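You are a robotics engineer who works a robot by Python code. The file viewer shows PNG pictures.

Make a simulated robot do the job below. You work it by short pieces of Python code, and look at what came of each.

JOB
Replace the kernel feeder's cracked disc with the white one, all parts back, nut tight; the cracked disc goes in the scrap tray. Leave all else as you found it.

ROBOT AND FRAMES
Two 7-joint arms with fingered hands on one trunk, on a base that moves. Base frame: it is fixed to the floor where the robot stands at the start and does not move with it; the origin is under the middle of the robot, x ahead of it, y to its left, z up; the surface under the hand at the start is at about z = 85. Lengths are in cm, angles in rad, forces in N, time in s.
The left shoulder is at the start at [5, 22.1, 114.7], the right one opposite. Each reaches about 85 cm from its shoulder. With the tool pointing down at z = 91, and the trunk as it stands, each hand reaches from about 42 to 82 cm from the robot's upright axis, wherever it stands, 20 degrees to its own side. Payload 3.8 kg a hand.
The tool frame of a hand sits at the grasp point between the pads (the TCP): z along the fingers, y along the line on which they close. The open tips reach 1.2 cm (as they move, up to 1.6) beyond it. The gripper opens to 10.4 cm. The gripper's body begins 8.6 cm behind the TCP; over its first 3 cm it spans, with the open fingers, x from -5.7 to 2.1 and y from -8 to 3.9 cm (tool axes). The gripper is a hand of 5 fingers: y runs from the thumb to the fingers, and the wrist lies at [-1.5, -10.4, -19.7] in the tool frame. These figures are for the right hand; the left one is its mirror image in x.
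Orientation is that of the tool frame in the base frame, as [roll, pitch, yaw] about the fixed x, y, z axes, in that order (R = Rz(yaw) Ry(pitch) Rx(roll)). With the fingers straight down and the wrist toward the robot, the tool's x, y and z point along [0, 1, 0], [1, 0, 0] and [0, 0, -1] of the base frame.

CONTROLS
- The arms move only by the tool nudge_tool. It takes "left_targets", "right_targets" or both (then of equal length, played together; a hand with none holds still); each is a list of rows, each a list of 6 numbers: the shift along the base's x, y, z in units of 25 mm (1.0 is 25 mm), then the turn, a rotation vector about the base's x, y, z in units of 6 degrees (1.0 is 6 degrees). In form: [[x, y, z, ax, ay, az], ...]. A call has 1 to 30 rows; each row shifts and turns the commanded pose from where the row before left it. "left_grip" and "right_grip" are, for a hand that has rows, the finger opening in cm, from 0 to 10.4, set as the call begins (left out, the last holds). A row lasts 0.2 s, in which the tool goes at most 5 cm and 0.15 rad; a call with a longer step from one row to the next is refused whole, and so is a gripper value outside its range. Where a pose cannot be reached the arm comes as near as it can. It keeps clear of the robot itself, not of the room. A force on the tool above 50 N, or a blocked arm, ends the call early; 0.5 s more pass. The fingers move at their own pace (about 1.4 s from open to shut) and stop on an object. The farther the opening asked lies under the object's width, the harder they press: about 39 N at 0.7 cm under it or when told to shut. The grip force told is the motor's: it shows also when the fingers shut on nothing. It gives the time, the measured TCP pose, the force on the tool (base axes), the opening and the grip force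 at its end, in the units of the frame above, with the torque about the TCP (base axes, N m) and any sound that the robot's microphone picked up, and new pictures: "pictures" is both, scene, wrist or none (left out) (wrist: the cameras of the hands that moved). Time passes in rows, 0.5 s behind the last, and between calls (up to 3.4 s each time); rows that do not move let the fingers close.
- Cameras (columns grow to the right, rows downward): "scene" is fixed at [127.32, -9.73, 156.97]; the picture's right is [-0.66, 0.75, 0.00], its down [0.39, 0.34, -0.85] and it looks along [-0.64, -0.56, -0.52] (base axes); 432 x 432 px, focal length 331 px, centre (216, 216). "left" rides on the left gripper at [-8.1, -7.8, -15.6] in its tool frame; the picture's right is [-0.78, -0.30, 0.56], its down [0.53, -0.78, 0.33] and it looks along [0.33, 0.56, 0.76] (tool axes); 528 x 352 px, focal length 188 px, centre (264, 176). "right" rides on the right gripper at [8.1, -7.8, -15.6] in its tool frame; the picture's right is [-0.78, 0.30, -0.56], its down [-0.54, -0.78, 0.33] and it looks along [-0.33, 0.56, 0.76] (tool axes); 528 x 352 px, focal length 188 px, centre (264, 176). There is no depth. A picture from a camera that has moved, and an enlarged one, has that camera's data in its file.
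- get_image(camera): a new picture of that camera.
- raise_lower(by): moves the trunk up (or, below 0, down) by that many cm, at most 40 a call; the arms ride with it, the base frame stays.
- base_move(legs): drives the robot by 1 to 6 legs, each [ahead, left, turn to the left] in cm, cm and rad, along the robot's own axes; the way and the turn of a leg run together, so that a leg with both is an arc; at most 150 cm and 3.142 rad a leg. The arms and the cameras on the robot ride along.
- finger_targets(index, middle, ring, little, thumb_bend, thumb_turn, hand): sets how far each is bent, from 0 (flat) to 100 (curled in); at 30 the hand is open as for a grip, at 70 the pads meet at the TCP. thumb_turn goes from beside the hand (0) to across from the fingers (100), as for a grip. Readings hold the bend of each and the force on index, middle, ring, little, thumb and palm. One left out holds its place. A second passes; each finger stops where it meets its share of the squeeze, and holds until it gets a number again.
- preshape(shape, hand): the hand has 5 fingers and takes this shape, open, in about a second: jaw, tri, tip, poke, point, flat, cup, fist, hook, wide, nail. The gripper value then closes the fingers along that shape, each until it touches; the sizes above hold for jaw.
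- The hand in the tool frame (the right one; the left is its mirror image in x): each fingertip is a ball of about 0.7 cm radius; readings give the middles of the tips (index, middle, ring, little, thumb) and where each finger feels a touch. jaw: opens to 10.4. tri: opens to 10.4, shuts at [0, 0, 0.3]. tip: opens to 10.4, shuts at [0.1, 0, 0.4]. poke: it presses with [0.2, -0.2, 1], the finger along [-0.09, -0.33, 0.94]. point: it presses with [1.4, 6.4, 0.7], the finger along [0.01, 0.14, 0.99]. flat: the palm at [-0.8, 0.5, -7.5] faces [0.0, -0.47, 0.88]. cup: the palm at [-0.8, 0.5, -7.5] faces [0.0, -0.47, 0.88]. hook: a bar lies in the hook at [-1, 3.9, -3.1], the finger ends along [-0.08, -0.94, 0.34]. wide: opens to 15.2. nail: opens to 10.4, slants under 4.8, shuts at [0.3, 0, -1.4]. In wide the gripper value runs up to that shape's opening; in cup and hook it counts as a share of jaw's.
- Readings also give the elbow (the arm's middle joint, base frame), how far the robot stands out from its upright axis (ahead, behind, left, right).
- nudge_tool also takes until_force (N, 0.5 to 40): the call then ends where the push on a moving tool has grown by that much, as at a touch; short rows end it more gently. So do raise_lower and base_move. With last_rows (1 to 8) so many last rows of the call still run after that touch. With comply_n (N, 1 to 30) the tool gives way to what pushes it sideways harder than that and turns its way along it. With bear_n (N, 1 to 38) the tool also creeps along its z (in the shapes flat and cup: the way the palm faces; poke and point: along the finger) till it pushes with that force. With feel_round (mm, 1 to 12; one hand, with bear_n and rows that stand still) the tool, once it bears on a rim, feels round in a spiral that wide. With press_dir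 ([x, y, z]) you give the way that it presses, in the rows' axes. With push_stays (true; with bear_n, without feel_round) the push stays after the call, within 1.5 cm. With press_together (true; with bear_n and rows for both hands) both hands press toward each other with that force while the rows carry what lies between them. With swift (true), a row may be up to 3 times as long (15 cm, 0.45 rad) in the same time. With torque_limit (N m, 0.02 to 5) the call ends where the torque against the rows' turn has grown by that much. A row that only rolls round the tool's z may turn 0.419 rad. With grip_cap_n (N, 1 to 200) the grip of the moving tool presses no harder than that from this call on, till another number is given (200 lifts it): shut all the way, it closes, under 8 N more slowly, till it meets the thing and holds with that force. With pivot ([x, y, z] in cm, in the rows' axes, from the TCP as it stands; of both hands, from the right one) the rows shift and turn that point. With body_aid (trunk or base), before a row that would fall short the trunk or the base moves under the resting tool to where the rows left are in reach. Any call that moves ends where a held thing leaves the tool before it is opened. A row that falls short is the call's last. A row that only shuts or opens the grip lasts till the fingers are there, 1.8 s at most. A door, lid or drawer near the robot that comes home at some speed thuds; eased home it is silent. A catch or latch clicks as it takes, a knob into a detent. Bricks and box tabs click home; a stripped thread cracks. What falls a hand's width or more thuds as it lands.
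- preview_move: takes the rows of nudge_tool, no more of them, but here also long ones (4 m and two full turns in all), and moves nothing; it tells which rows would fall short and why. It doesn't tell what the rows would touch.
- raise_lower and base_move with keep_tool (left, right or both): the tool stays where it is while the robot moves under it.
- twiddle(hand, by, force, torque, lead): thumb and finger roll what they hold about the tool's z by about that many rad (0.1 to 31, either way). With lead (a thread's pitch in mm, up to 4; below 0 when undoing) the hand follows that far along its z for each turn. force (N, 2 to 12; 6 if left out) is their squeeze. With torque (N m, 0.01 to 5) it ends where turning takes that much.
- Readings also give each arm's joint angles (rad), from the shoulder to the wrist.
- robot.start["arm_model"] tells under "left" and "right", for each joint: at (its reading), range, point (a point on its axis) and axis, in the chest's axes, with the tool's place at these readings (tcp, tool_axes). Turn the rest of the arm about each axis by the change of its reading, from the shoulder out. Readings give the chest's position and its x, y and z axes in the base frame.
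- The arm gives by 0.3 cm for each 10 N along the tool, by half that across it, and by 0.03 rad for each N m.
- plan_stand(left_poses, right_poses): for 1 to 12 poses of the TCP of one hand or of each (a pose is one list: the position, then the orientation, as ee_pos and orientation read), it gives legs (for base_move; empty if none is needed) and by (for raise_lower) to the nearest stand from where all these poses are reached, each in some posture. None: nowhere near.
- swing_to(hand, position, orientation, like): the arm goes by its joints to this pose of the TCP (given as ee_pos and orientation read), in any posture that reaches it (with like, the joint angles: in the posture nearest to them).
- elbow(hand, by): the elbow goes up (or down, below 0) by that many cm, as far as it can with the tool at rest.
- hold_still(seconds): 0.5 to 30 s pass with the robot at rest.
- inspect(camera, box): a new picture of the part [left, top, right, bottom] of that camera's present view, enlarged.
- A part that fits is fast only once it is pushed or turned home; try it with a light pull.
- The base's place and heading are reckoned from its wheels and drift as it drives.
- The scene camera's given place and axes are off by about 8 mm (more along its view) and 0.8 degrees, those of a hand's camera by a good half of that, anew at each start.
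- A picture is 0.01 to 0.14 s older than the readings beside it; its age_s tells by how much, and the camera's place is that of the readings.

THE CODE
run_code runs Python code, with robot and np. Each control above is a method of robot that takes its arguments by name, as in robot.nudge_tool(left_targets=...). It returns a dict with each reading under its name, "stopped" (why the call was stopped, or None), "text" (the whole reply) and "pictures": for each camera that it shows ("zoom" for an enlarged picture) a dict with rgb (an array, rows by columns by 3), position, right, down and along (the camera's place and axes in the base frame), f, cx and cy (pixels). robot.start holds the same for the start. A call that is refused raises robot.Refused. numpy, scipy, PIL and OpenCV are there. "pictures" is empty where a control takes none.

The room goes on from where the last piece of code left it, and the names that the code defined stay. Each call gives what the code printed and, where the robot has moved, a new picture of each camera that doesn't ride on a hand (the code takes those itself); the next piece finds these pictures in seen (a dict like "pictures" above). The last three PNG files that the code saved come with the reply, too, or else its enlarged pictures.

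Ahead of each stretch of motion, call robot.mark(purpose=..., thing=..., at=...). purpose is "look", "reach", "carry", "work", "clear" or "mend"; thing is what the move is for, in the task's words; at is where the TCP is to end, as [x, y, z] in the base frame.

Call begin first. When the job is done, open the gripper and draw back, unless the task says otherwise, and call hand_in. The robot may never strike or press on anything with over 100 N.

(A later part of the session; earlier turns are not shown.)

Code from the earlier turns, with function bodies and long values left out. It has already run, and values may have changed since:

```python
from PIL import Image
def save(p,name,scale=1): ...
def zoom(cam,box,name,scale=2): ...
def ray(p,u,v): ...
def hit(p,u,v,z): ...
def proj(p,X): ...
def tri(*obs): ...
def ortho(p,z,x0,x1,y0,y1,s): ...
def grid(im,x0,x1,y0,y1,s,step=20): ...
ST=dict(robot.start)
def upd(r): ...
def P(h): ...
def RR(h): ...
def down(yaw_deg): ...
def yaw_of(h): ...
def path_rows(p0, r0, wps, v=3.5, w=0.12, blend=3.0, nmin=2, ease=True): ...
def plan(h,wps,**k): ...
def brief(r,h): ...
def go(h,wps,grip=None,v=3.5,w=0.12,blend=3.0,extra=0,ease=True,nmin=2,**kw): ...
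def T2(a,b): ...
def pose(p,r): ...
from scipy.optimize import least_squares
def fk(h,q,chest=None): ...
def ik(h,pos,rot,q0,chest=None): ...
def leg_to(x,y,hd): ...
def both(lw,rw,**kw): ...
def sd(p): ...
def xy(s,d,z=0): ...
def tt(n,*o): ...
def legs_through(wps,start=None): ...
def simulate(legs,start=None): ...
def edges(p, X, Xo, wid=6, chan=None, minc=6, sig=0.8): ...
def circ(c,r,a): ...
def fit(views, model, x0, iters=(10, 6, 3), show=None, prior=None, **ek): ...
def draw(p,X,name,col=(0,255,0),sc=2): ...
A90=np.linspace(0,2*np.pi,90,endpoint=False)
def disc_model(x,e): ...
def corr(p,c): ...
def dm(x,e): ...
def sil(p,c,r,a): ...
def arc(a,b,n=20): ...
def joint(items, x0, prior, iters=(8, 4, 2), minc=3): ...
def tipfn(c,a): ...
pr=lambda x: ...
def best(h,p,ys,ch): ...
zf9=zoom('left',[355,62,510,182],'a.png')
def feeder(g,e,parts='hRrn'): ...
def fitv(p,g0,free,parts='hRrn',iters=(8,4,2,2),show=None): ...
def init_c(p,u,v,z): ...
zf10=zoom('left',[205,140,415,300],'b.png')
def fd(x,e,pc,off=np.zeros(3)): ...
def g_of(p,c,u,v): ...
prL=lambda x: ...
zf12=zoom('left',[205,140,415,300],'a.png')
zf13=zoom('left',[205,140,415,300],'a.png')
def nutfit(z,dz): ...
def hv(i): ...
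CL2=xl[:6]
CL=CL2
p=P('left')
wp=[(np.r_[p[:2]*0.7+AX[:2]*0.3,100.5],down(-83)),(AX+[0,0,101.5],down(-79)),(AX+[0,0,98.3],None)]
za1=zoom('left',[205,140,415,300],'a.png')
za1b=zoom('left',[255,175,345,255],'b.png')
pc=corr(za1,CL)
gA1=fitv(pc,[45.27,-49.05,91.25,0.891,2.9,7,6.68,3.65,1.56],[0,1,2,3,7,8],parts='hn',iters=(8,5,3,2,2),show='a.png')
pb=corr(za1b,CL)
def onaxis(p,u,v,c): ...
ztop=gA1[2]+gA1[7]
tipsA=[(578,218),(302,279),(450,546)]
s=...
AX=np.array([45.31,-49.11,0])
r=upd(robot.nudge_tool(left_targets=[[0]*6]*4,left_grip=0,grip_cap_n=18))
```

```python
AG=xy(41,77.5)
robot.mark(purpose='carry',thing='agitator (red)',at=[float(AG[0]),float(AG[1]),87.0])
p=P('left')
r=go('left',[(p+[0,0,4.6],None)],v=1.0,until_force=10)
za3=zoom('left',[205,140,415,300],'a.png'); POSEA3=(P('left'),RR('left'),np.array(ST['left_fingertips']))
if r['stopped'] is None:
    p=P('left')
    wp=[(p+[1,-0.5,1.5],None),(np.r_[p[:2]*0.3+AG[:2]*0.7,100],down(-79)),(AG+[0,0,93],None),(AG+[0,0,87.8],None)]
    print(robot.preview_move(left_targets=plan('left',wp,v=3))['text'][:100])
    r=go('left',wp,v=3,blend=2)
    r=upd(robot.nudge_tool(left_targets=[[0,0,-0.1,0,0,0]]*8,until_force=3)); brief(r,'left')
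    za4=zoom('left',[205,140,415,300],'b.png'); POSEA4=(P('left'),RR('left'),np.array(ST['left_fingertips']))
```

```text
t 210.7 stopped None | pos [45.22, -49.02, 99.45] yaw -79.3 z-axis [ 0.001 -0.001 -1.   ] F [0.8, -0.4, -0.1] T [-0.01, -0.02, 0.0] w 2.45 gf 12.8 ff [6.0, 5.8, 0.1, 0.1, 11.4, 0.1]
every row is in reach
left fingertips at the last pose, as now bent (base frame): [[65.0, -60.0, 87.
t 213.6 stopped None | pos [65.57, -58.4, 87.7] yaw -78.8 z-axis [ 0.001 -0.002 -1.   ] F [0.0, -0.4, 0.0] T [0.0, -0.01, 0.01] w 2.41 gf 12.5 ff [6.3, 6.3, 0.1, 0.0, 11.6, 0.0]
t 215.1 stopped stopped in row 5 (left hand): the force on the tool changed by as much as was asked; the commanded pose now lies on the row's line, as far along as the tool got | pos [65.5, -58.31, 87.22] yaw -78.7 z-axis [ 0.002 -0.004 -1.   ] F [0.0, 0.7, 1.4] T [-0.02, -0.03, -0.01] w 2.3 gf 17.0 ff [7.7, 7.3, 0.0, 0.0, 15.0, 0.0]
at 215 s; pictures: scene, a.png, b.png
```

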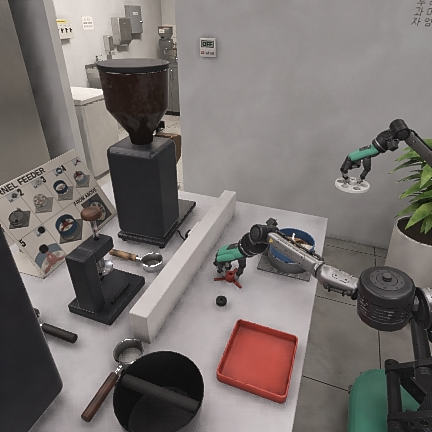

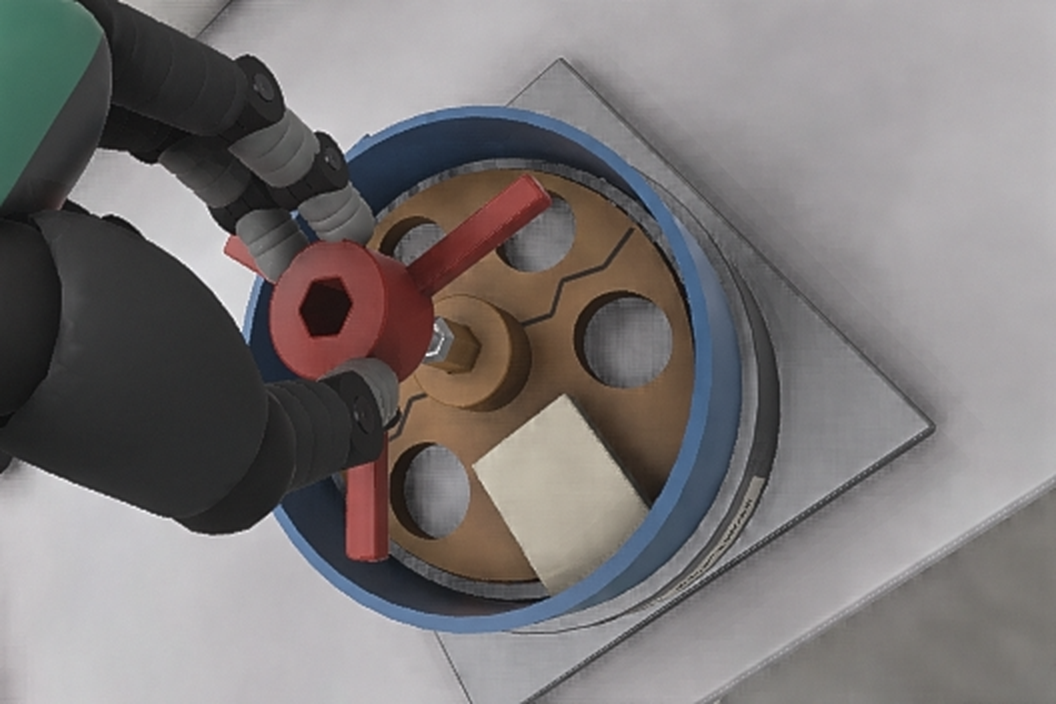

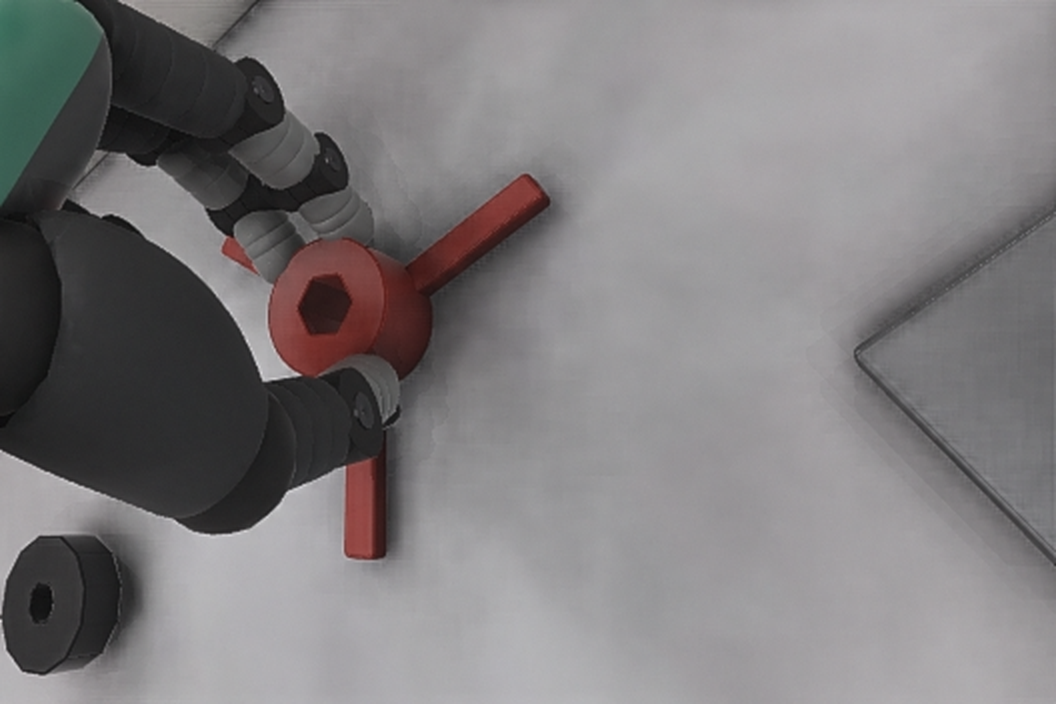

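```python
robot.mark(purpose='clear',thing='agitator (red)',at=[62,-56.5,99])
p=P('left')
rows=[[0]*6]*3+plan('left',[(p+[0,0,5],None),([60,-55,100.5],down(-85))],v=3,blend=2)
r=upd(robot.nudge_tool(left_targets=rows,left_grip=5.0)); brief(r,'left')
L17=robot.get_image(camera='left')['pictures']['left']; save(L17,'c.png',2)
def ringfit(z,c,show=None):
    pc=corr(z,CL)
    g=fitv(pc,[*c,91.28,0.891,2.9,7,6.68,3.8,1.56],[0,1,2,3],parts='h',iters=(8,5,3,2))
    def m(x,e): return np.vstack([circ(x[:3],x[3],A90+e),circ(x[:3],x[4],A90+e)])
    x=fit([pc],m,[g[0],g[1],g[2]+2.85,6.98,6.66],iters=(3,2,2,1.5),show=show,minc=2)
    print('ring rel. disc',(x[:3]-g[:3]).round(2),x[3:].round(2)); return g,x
ringfit(za3,(45.3,-49.15),'a.png'); ringfit(zf13,(45.2,-49.06),'b.png'); ringfit(zf10,(45.24,-49.06)); ringfit(zf9,(45.24,-49.06))
```

```text
t 218.6 stopped None | pos [60.04, -54.88, 100.37] yaw -84.8 z-axis [-0.003 -0.001 -1.   ] F [-0.2, 0.0, 0.3] T [0.0, -0.02, -0.02] w 4.97 gf 0.1 ff [0.0, 0.0, 0.1, 0.0, 0.0, 0.0]
fit [ 45.221 -49.201  91.3     0.891] n 136 med 0.22
fit [ 126.679 -103.634  -86.377   68.138   64.669] n 143 med 0.15
ring rel. disc [  81.46  -54.43 -177.68] [68.14 64.67]
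fit [ 45.181 -49.078  91.302   0.89 ] n 157 med 0.2
fit [  682.366   278.383 -1113.      466.875   443.061] n 132 med 0.14
ring rel. disc [  637.18   327.46 -1204.3 ] [466.88 443.06]
fit [ 45.237 -49.065  91.273   0.894] n 137 med 0.22
fit [ 80.522 -89.07  -12.827  40.997  38.907] n 160 med 0.15
ring rel. disc [  35.29  -40.01 -104.1 ] [41.   38.91]
fit [ 45.251 -49.056  91.346   0.888] n 143 med 0.22
fit [ -76.52  -233.238 -218.327   62.87    59.687] n 177 med 0.14
ring rel. disc [-121.77 -184.18 -309.67] [62.87 59.69]
at 219 s; pictures: scene, c.png, a.png, b.png
```

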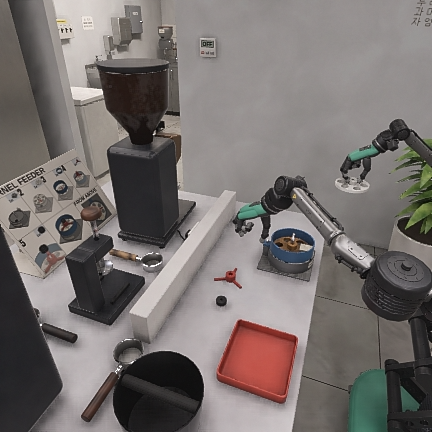

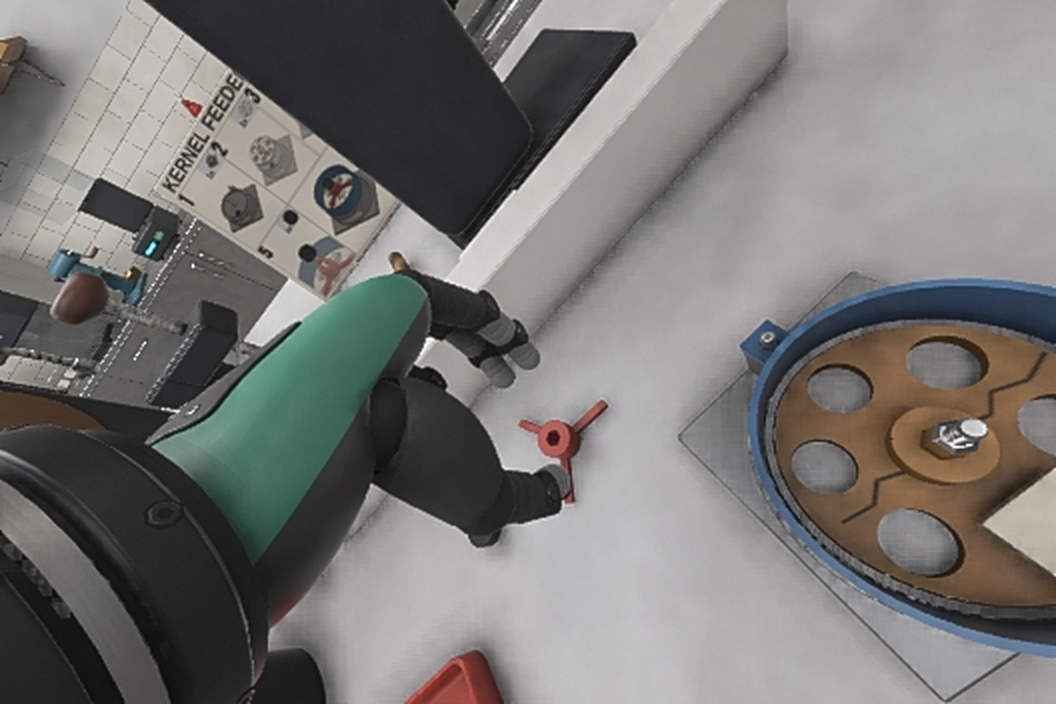

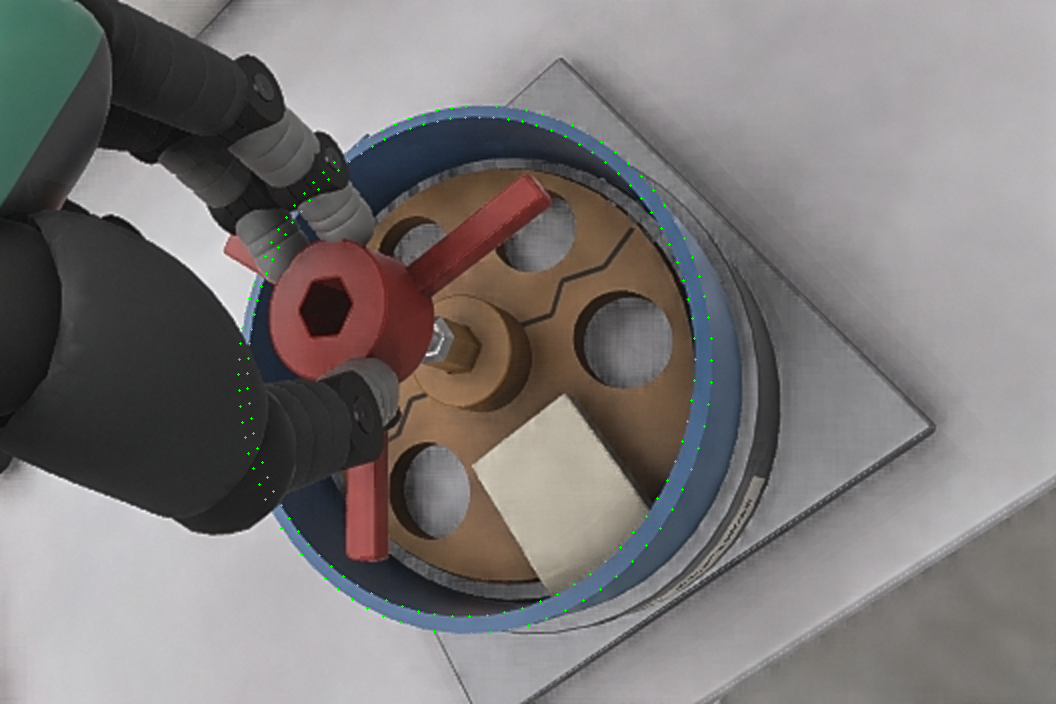

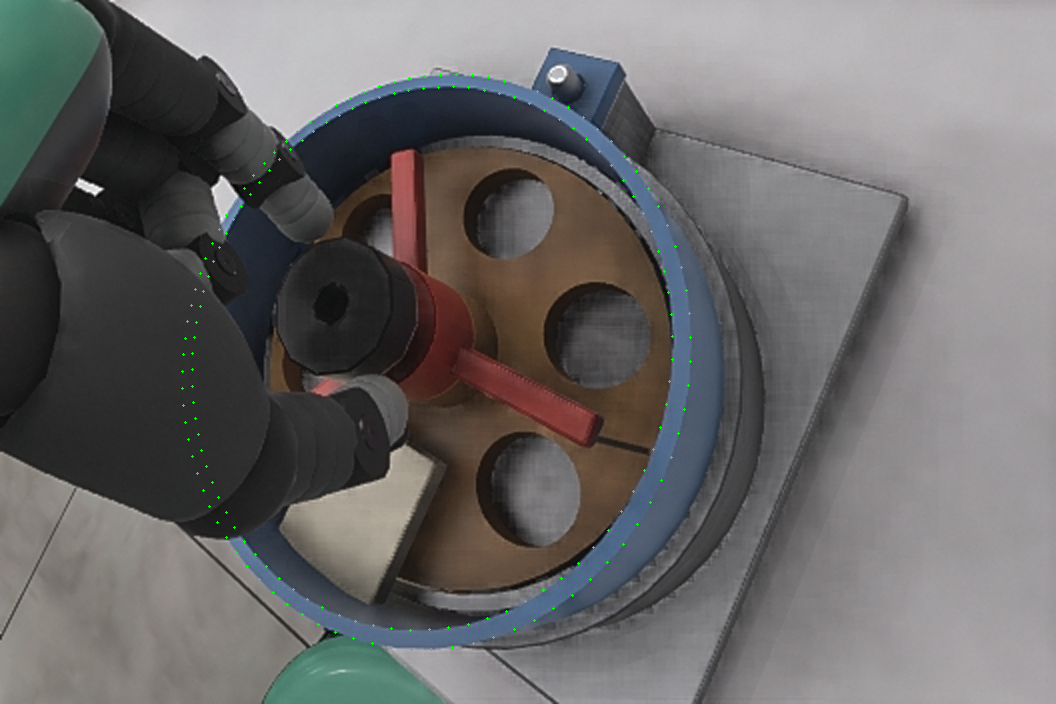

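```python
vs=[corr(z_,CL) for z_ in (za3,zf13,zf10,zf9,zf12,za1)]
def m(x,e): return np.vstack([circ(x[:3],x[3],A90+e),circ(x[:3],x[4],A90+e)])
xring=fit(vs,m,[45.24,-49.1,94.2,7.0,6.64],iters=(4,3,2,2),minc=2)
pc=corr(zf9,CL)
c=xring[:3]
def mb(x,e): return circ([c[0],c[1],x[0]],xring[3],arc(20,110,40)+e)
xb=fit([pc],mb,[90.2],iters=(6,3,2),show='a.png')
def mh(x,e): return circ([c[0],c[1],xb[0]],x[0],arc(20,110,40)+e)
xh=fit([pc],mh,[7.4],iters=(2,2))
for nm,o in dict(pin=[(corr(zf13,CL),559/2,74/2),(corr(zf12,CL),462/2,63/2),(corr(L17,CL),768/2,338/2)],tab1=[(corr(zf13,CL),551/2,49/2),(corr(zf12,CL),448/2,48/2),(corr(L17,CL),741/2,344/2)],
   block=[(corr(za3,CL),568/2,394/2),(corr(zf13,CL),438/2,460/2),(corr(zf9,CL),636/2,293/2)]).items():
    X,e=tri(*o); print(nm,X.round(2),np.round(e,2),'r %.2f az %.1f'%(np.hypot(*(X-c)[:2]),np.degrees(np.arctan2(X[1]-c[1],X[0]-c[0]))))
robot.mark(purpose='reach',thing='ring (blue)',at=[45.3,-49.1,92])
r=upd(robot.preshape(shape='wide',hand='left')); print(r['left_fingertips'],r['left_grip_width'],r['left_bend'])
```

```text
fit [ 45.218 -49.083  94.275   7.001   6.642] n 739 med 0.41
fit [90.273] n 40 med 0.18
fit [7.391] n 40 med 0.37
pin [ 48.23 -56.83  91.98] [0.05 0.07 0.05] r 8.31 az -68.7
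tab1 [ 49.51 -57.42  91.21] [0.07 0.06 0.01] r 9.38 az -62.8
block [ 42.71 -47.29  92.22] [0.04 0.05 0.06] r 3.08 az 144.5
[[-0.56, 8.1, -1.48], [1.08, 7.9, -1.04], [2.81, 7.79, -1.23], [4.61, 6.91, -2.76], [0.07, -8.18, -1.31]] 14.8 [15.0, 18.0, 18.0, 15.0, 0.0, 100.0]
at 220 s; pictures: scene, a.png
```

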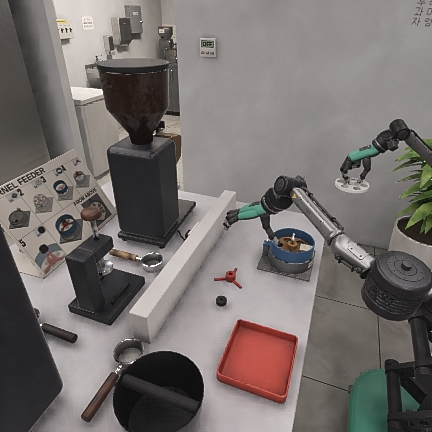

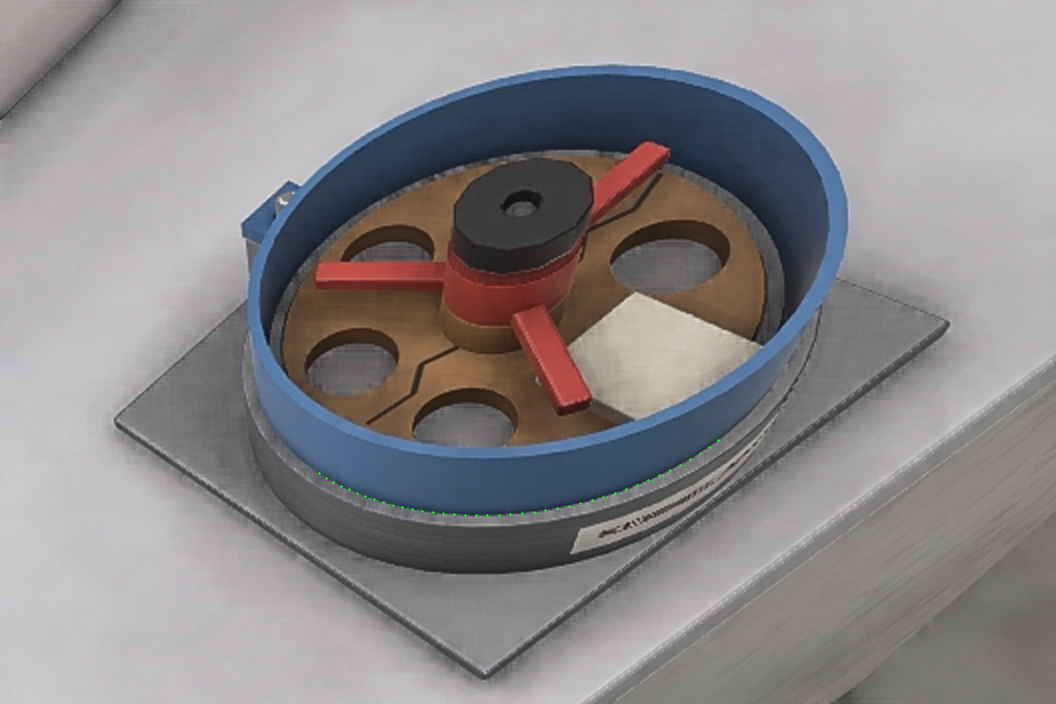

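```python
z=zoom('scene',[212,170,302,260],'a.png')
Lw=robot.get_image(camera='left')['pictures']['left']; save(Lw,'b.png',2)
print(P('left'),yaw_of('left'))
```

```text
[ 60.03 -54.91 100.37] -84.84327797431526
at 220 s; pictures: a.png, b.png
```

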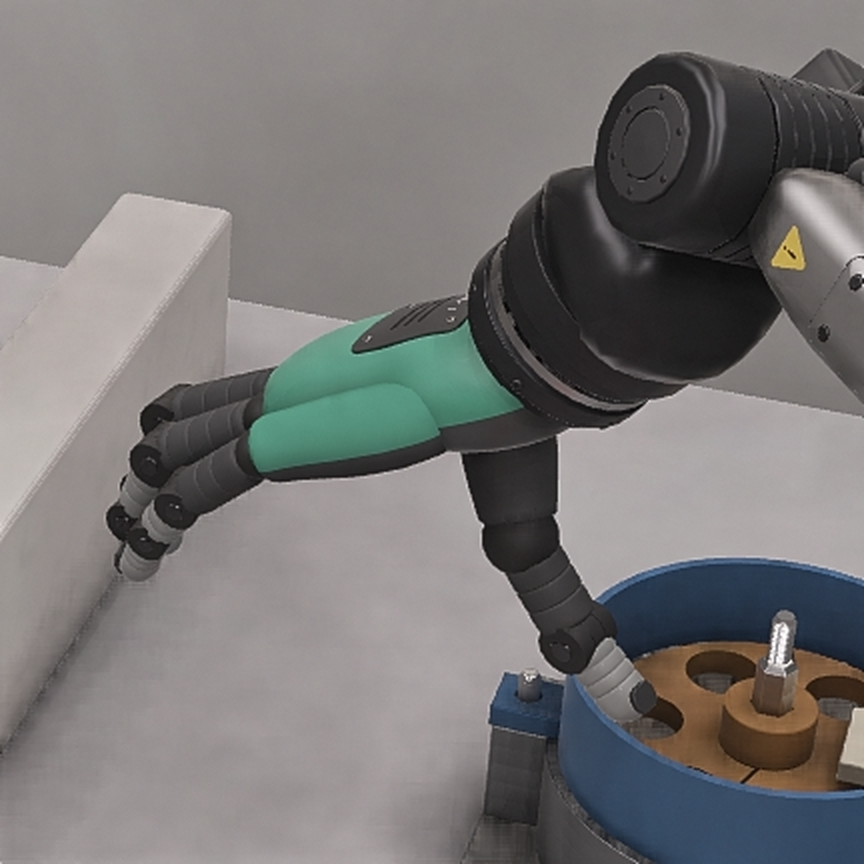

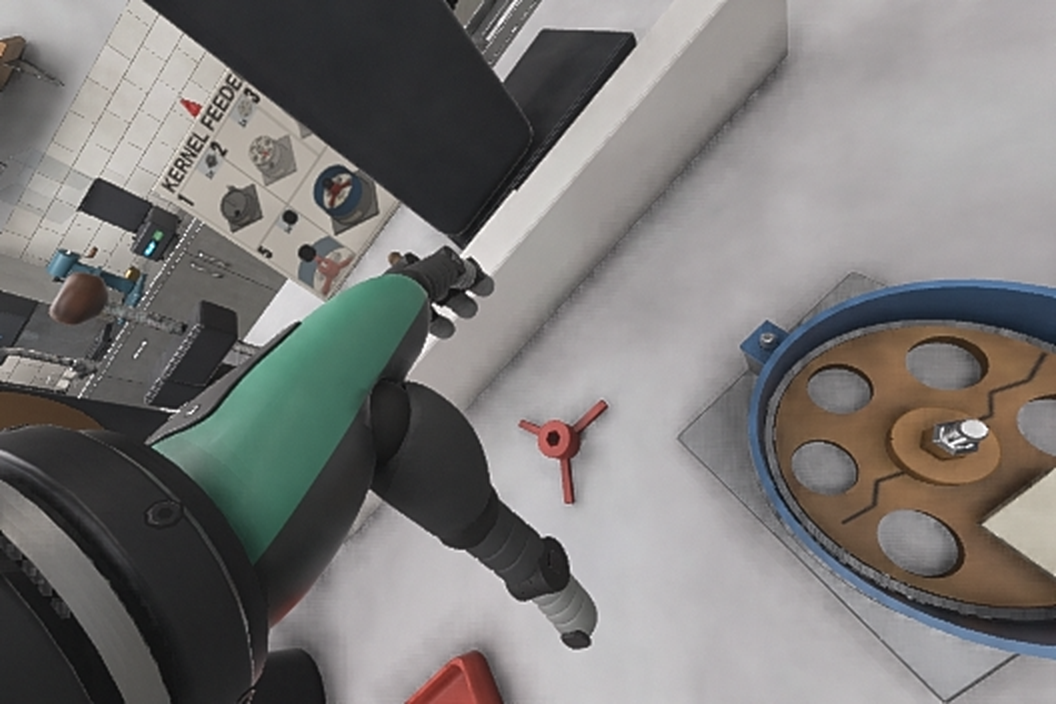

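```python
RC=np.array([45.27,-49.1,0])
robot.mark(purpose='reach',thing='ring (blue)',at=[45.27,-49.1,93.75])
r=upd(robot.preshape(shape='tri',hand='left')); print(r['left_fingertips'],r['left_bend'])
wp=[(RC+[2,-0.8,100.3],down(-71)),(RC+[0,0,96.6],down(-69))]
print(robot.preview_move(left_targets=plan('left',wp))['text'][:100])
r=go('left',wp,grip=9.0,v=3.2,blend=2); print(r['left_fingertips'],r['left_bend'])
zr1=zoom('left',[190,120,415,310],'a.png'); POSER1=(P('left'),RR('left'),np.array(ST['left_fingertips']))
z=zoom('scene',[255,195,335,275],'b.png')
pc=corr(zr1,CL)
def mr(x,e): return np.vstack([circ(x[:3],7.0,A90+e),circ(x[:3],6.642,A90+e)])
x=fit([pc],mr,[45.24,-49.1,94.27],iters=(6,4,2,2),minc=2,show='c.png')
```

```text
[[-0.77, 5.84, 0.13], [0.85, 5.98, 0.23], [2.49, -0.68, -5.22], [3.69, -0.87, -5.5], [-0.28, -6.01, 0.12]] [31.0, 30.0, 93.0, 92.0, 35.0, 99.0]
every row is in reach
left fingertips at the last pose, as now bent (base frame): [[46.7, -55.0, 96.
t 222.4 stopped None | pos [45.26, -49.2, 96.29] yaw -69.3 z-axis [ 0.001  0.001 -1.   ] F [0.4, 0.3, 0.6] T [0.04, 0.02, 0.0] w 9.05 gf 0.1 ff [0.0, 0.1, 0.0, 0.1, 0.1, 0.0]
[[-0.87, 5.23, 0.46], [0.98, 5.25, 0.37], [2.54, -0.71, -5.43], [3.63, -0.84, -6.21], [0.01, -5.33, 0.31]] [35.0, 35.0, 95.0, 96.0, 35.0, 98.0]
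fit [ 45.23  -49.171  94.234] n 137 med 0.13
at 222 s; pictures: scene, a.png, b.png, c.png
```

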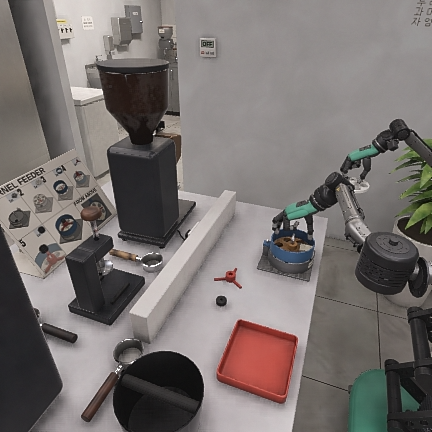

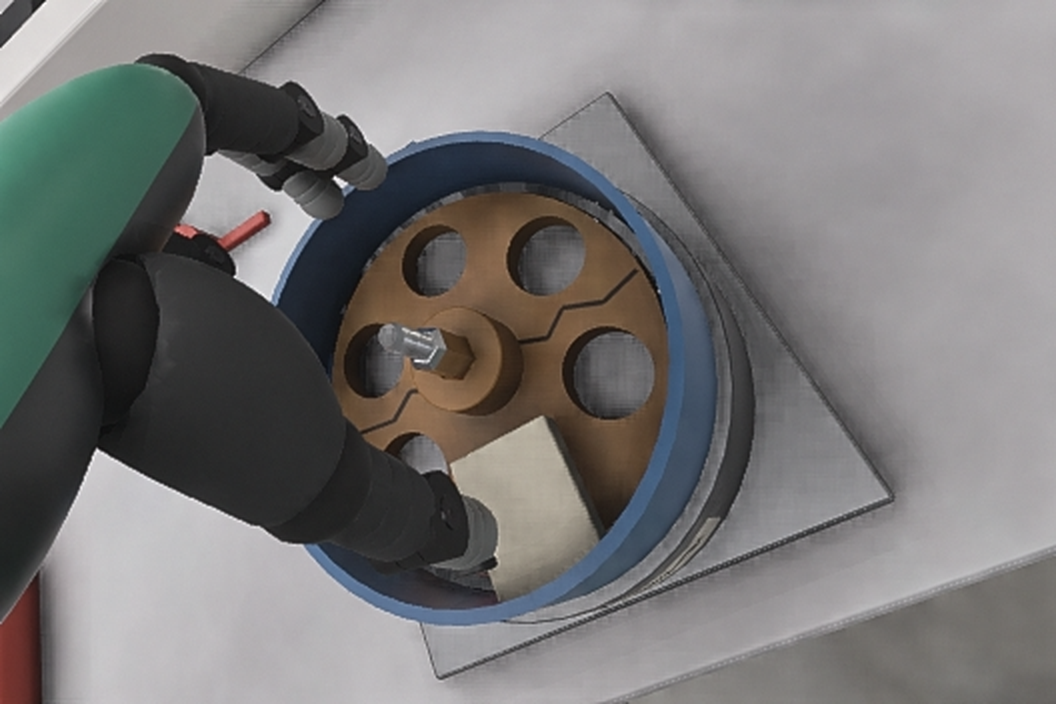

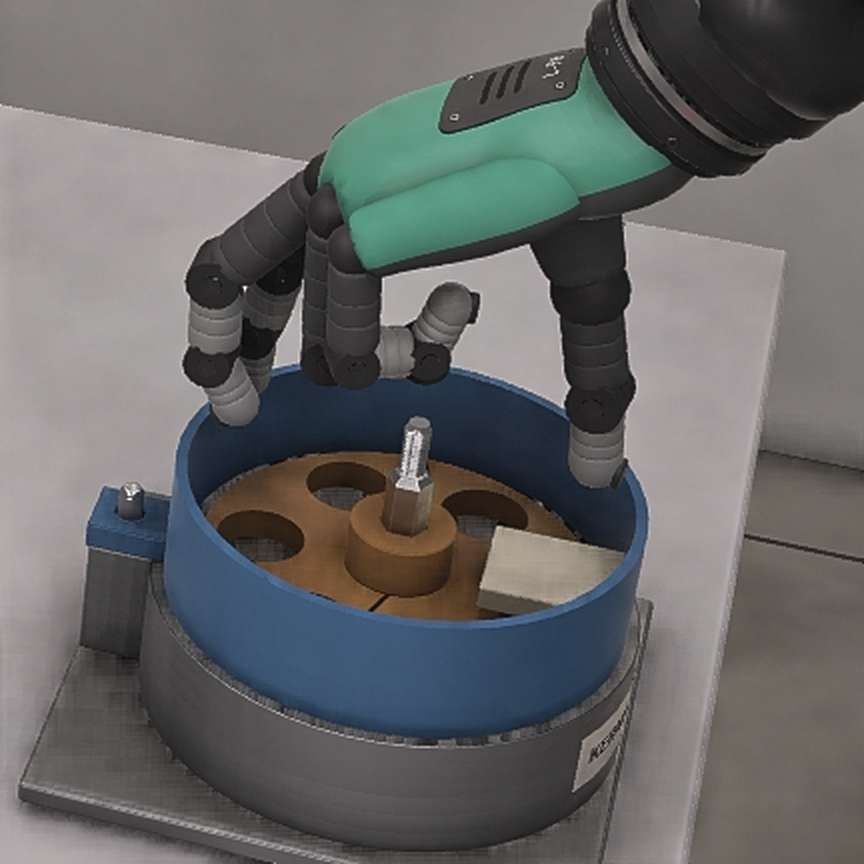

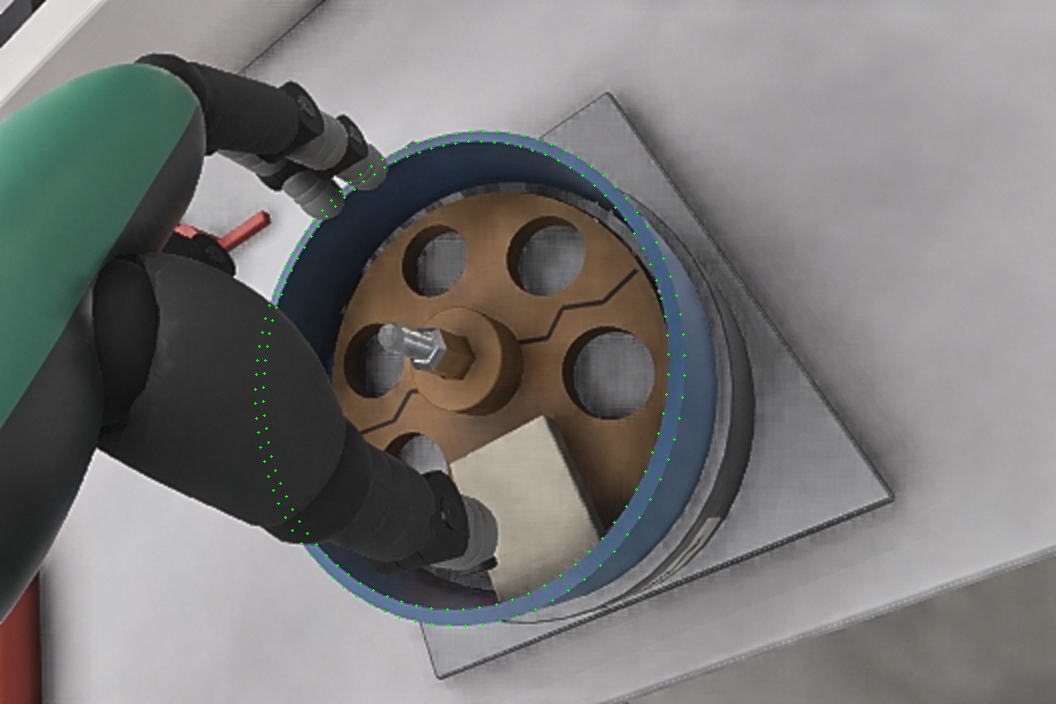

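```python
ydir=down(-69).apply([0,1,0])
tgt=np.array([45.25,-49.13,93.75])-0.3*ydir
r=go('left',[(tgt,down(-69))],grip=8.4,v=1.0,until_force=4); print(r['left_fingertips'],r['left_bend'])
r=upd(robot.finger_targets(hand='left',index=25,middle=27,thumb_bend=29)); brief(r,'left'); print(r['left_fingertips'],r['left_bend'],r.get('left_touch'))
zr2=zoom('left',[190,120,415,310],'a.png'); POSER2=(P('left'),RR('left'),np.array(ST['left_fingertips']))
z=zoom('scene',[255,205,327,277],'b.png')
```

```text
t 224.0 stopped None | pos [45.19, -48.87, 94.15] yaw -68.7 z-axis [ 0.002  0.003 -1.   ] F [0.3, -0.2, 0.3] T [-0.03, 0.02, 0.01] w 8.4 gf 0.2 ff [0.0, 0.0, 0.0, 0.0, 0.0, 0.0]
[[-0.86, 4.82, 0.44], [0.9, 4.89, 0.4], [2.54, -0.71, -5.43], [3.69, -0.81, -6.17], [-0.03, -5.01, 0.34]] [38.0, 38.0, 95.0, 96.0, 38.0, 98.0]
t 225.3 stopped None | pos [45.11, -48.62, 94.15] yaw -68.9 z-axis [ 0.     0.002 -1.   ] F [-1.0, 3.0, 0.4] T [0.0, 0.0, 0.0] w 10.28 gf 2.5 ff [0.4, 4.4, 0.1, 0.1, 1.2, 0.0]
[[-0.64, 6.35, 0.01], [1.1, 6.41, 0.44], [2.54, -0.71, -5.43], [3.69, -0.81, -6.17], [0.04, -5.37, 0.31]] [27.0, 27.0, 95.0, 96.0, 34.0, 98.0] [None, [1.15, 7.05, 0.05], None, None, [-0.23, -6.2, 0.09]]
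at 225 s; pictures: scene, a.png, b.png
```

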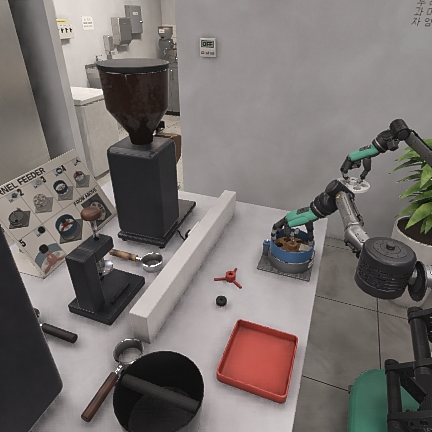

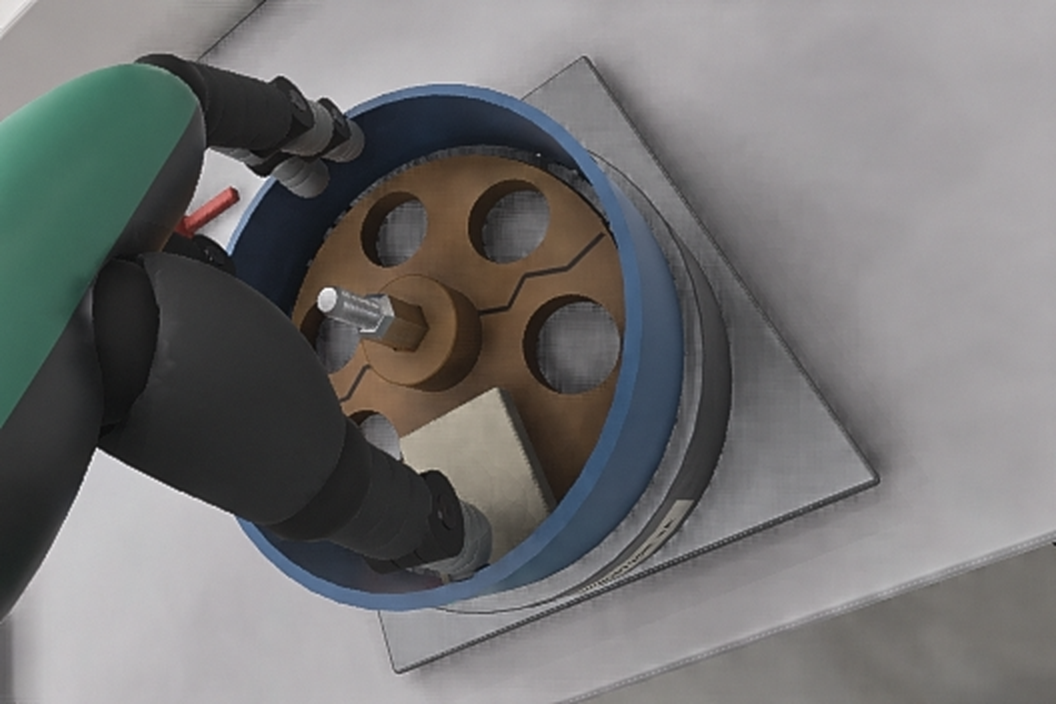

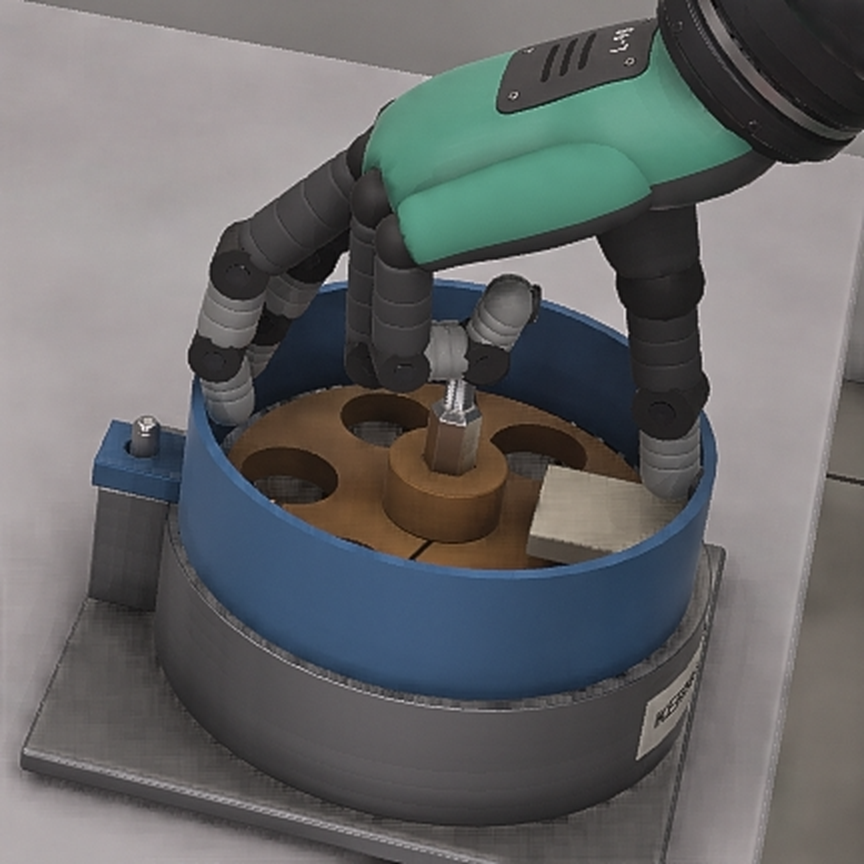

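```python
d=np.array([0,0,-0.5])-0.15*ydir
r=upd(robot.nudge_tool(left_targets=[list(d/2/2.5)+[0,0,0]]*2,until_force=8)); brief(r,'left'); print(r['left_fingertips'],r['left_bend'],r.get('left_touch'))
z=zoom('scene',[255,205,327,277],'b.png')
```

```text
t 226.2 stopped None | pos [45.01, -48.9, 93.77] yaw -68.5 z-axis [ 0.007 -0.009 -1.   ] F [0.2, -1.5, 2.8] T [-0.37, -0.21, 0.03] w 10.34 gf 11.2 ff [4.7, 6.4, 0.1, 0.0, 11.5, 0.0]
[[-0.7, 6.15, 0.17], [1.0, 5.95, 0.34], [2.54, -0.71, -5.43], [3.69, -0.81, -6.17], [-0.06, -5.64, 0.32]] [28.0, 29.0, 95.0, 96.0, 34.0, 96.0] [[-0.6, 6.86, 0.52], [1.05, 6.95, -0.06], None, None, [-0.45, -6.35, 0.21]]
at 226 s; pictures: scene, b.png
```

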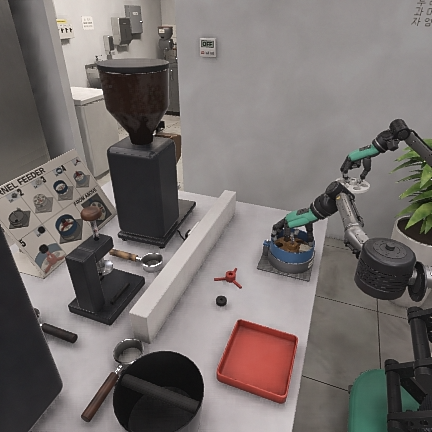

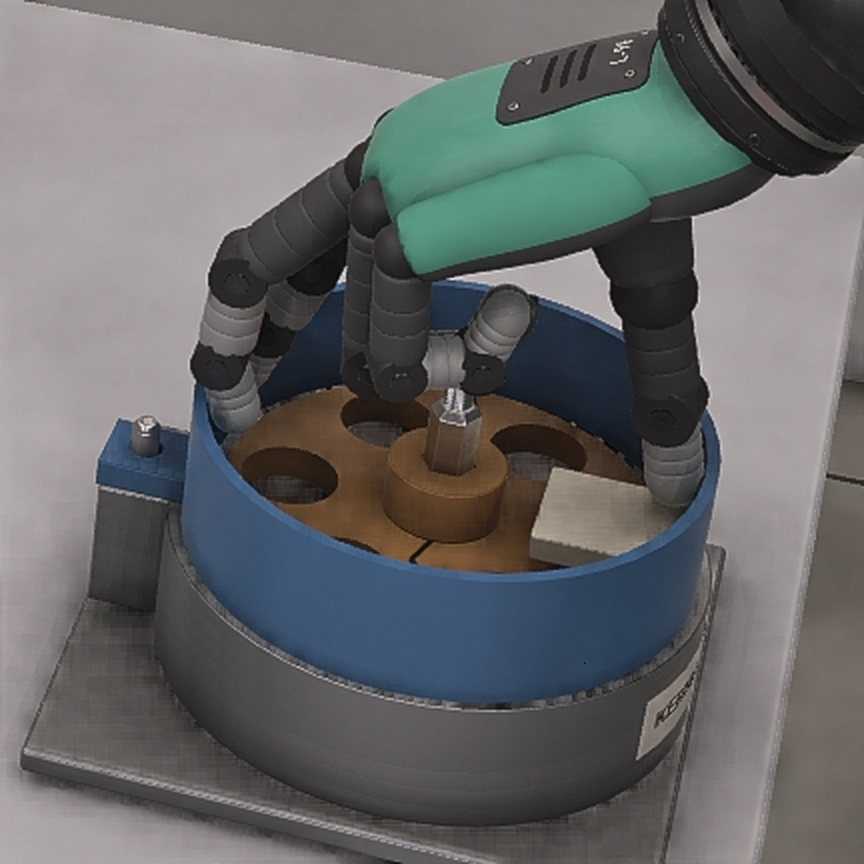

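```python
RG=xy(45.7,60.8)
robot.mark(purpose='carry',thing='ring (blue)',at=[float(RG[0]),float(RG[1]),88.7])
POSER3=(P('left'),RR('left'),np.array(ST['left_fingertips']))
r=upd(robot.nudge_tool(left_targets=[[0,0,0.12,0,0,0]]*2+[[0,0,0.2,0,0,0]]*5,until_force=12)); brief(r,'left'); print(r['left_fingertips'],r['left_bend'],r.get('left_touch'))
zr4=zoom('left',[190,120,415,310],'a.png'); POSER4=(P('left'),RR('left'),np.array(ST['left_fingertips']))
z=zoom('scene',[255,205,327,277],'b.png')
```

```text
t 228.1 stopped None | pos [45.11, -48.72, 96.59] yaw -68.9 z-axis [ 0.001  0.004 -1.   ] F [0.3, 0.0, -0.8] T [0.03, 0.03, 0.01] w 10.34 gf 8.7 ff [3.5, 4.7, 0.0, 0.0, 8.3, 0.0]
[[-0.62, 6.29, 0.14], [1.04, 6.41, 0.36], [2.54, -0.71, -5.43], [3.69, -0.81, -6.17], [0.24, -5.48, 0.23]] [27.0, 27.0, 95.0, 96.0, 32.0, 98.0] [[-1.04, 7.0, 0.53], [0.92, 7.12, 0.22], None, None, [-0.14, -6.32, 0.8]]
at 228 s; pictures: scene, a.png, b.png
```

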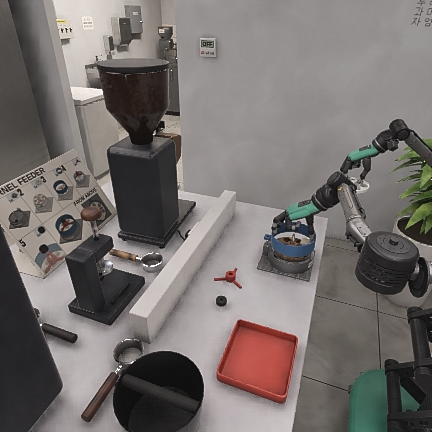

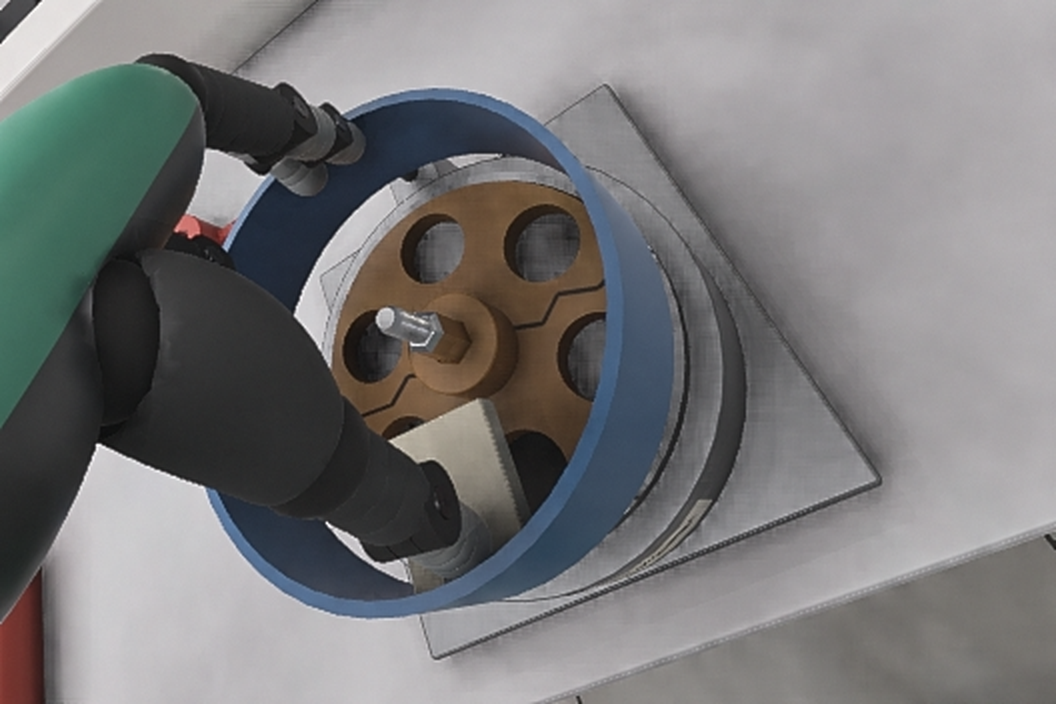

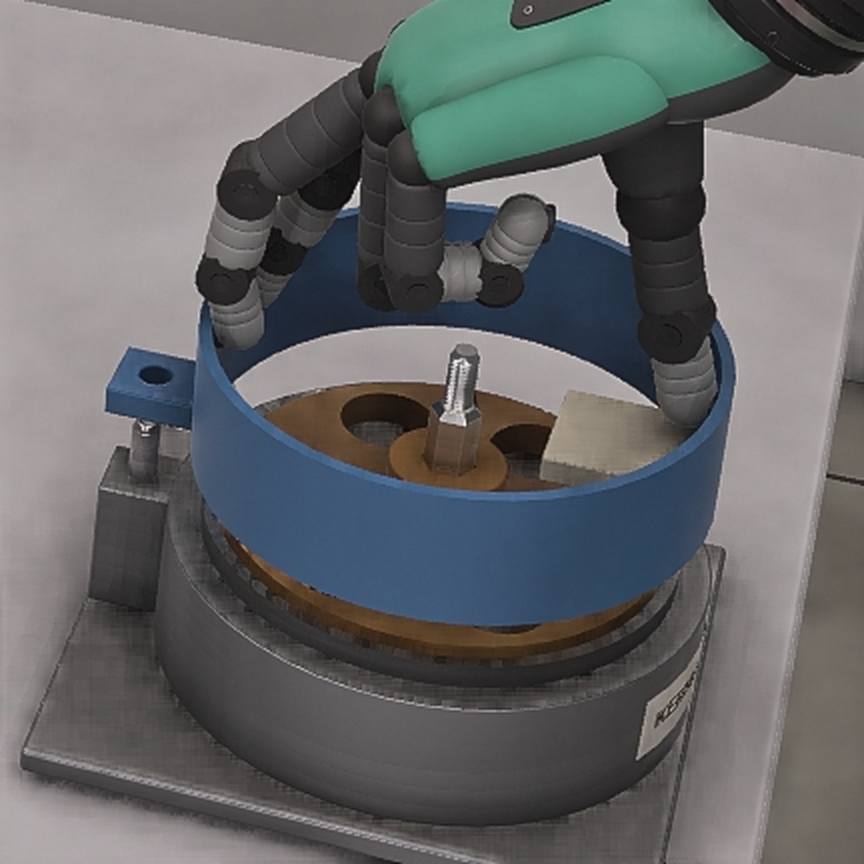

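```python
p=P('left'); T=RG-0.35*ydir
wp=[(np.r_[p[:2],102.3],None),(np.r_[T[:2],102.0],None),(np.r_[T[:2],89.6],None)]
print(robot.preview_move(left_targets=plan('left',wp,v=2.2))['text'][:100])
r=go('left',wp,v=2.2,blend=2.5)
if r['stopped'] is None and r['left_finger forces'][4]>4:
    r=upd(robot.nudge_tool(left_targets=[[0,0,-0.1,0,0,0]]*8,until_force=3)); brief(r,'left'); print(r['left_fingertips'])
zr5=zoom('left',[190,120,415,310],'a.png'); POSER5=(P('left'),RR('left'),np.array(ST['left_fingertips']))
z=zoom('scene',[215,225,325,335],'b.png')
```

```text
every row is in reach
left fingertips at the last pose, as now bent (base frame): [[65.7, -46.7, 89.
t 232.4 stopped None | pos [63.9, -40.7, 89.61] yaw -68.9 z-axis [ 0.001  0.004 -1.   ] F [-1.0, -0.6, -2.2] T [0.02, -0.02, 0.0] w 10.35 gf 8.4 ff [3.9, 4.7, 0.0, 0.1, 8.8, 0.0]
t 233.8 stopped stopped in row 5 (left hand): the force on the tool changed by as much as was asked; the commanded pose now lies on the row's line, as far along as the tool got | pos [63.92, -40.64, 89.13] yaw -68.6 z-axis [ 0.005 -0.007 -1.   ] F [0.4, -0.7, 0.8] T [-0.18, -0.12, 0.01] w 10.3 gf 6.8 ff [3.0, 3.6, 0.0, 0.0, 6.9, 0.0]
[[-0.87, 6.15, 0.21], [0.98, 6.12, 0.52], [2.54, -0.71, -5.43], [3.68, -0.81, -6.17], [-0.16, -5.71, 0.19]]
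at 234 s; pictures: scene, a.png, b.png
```

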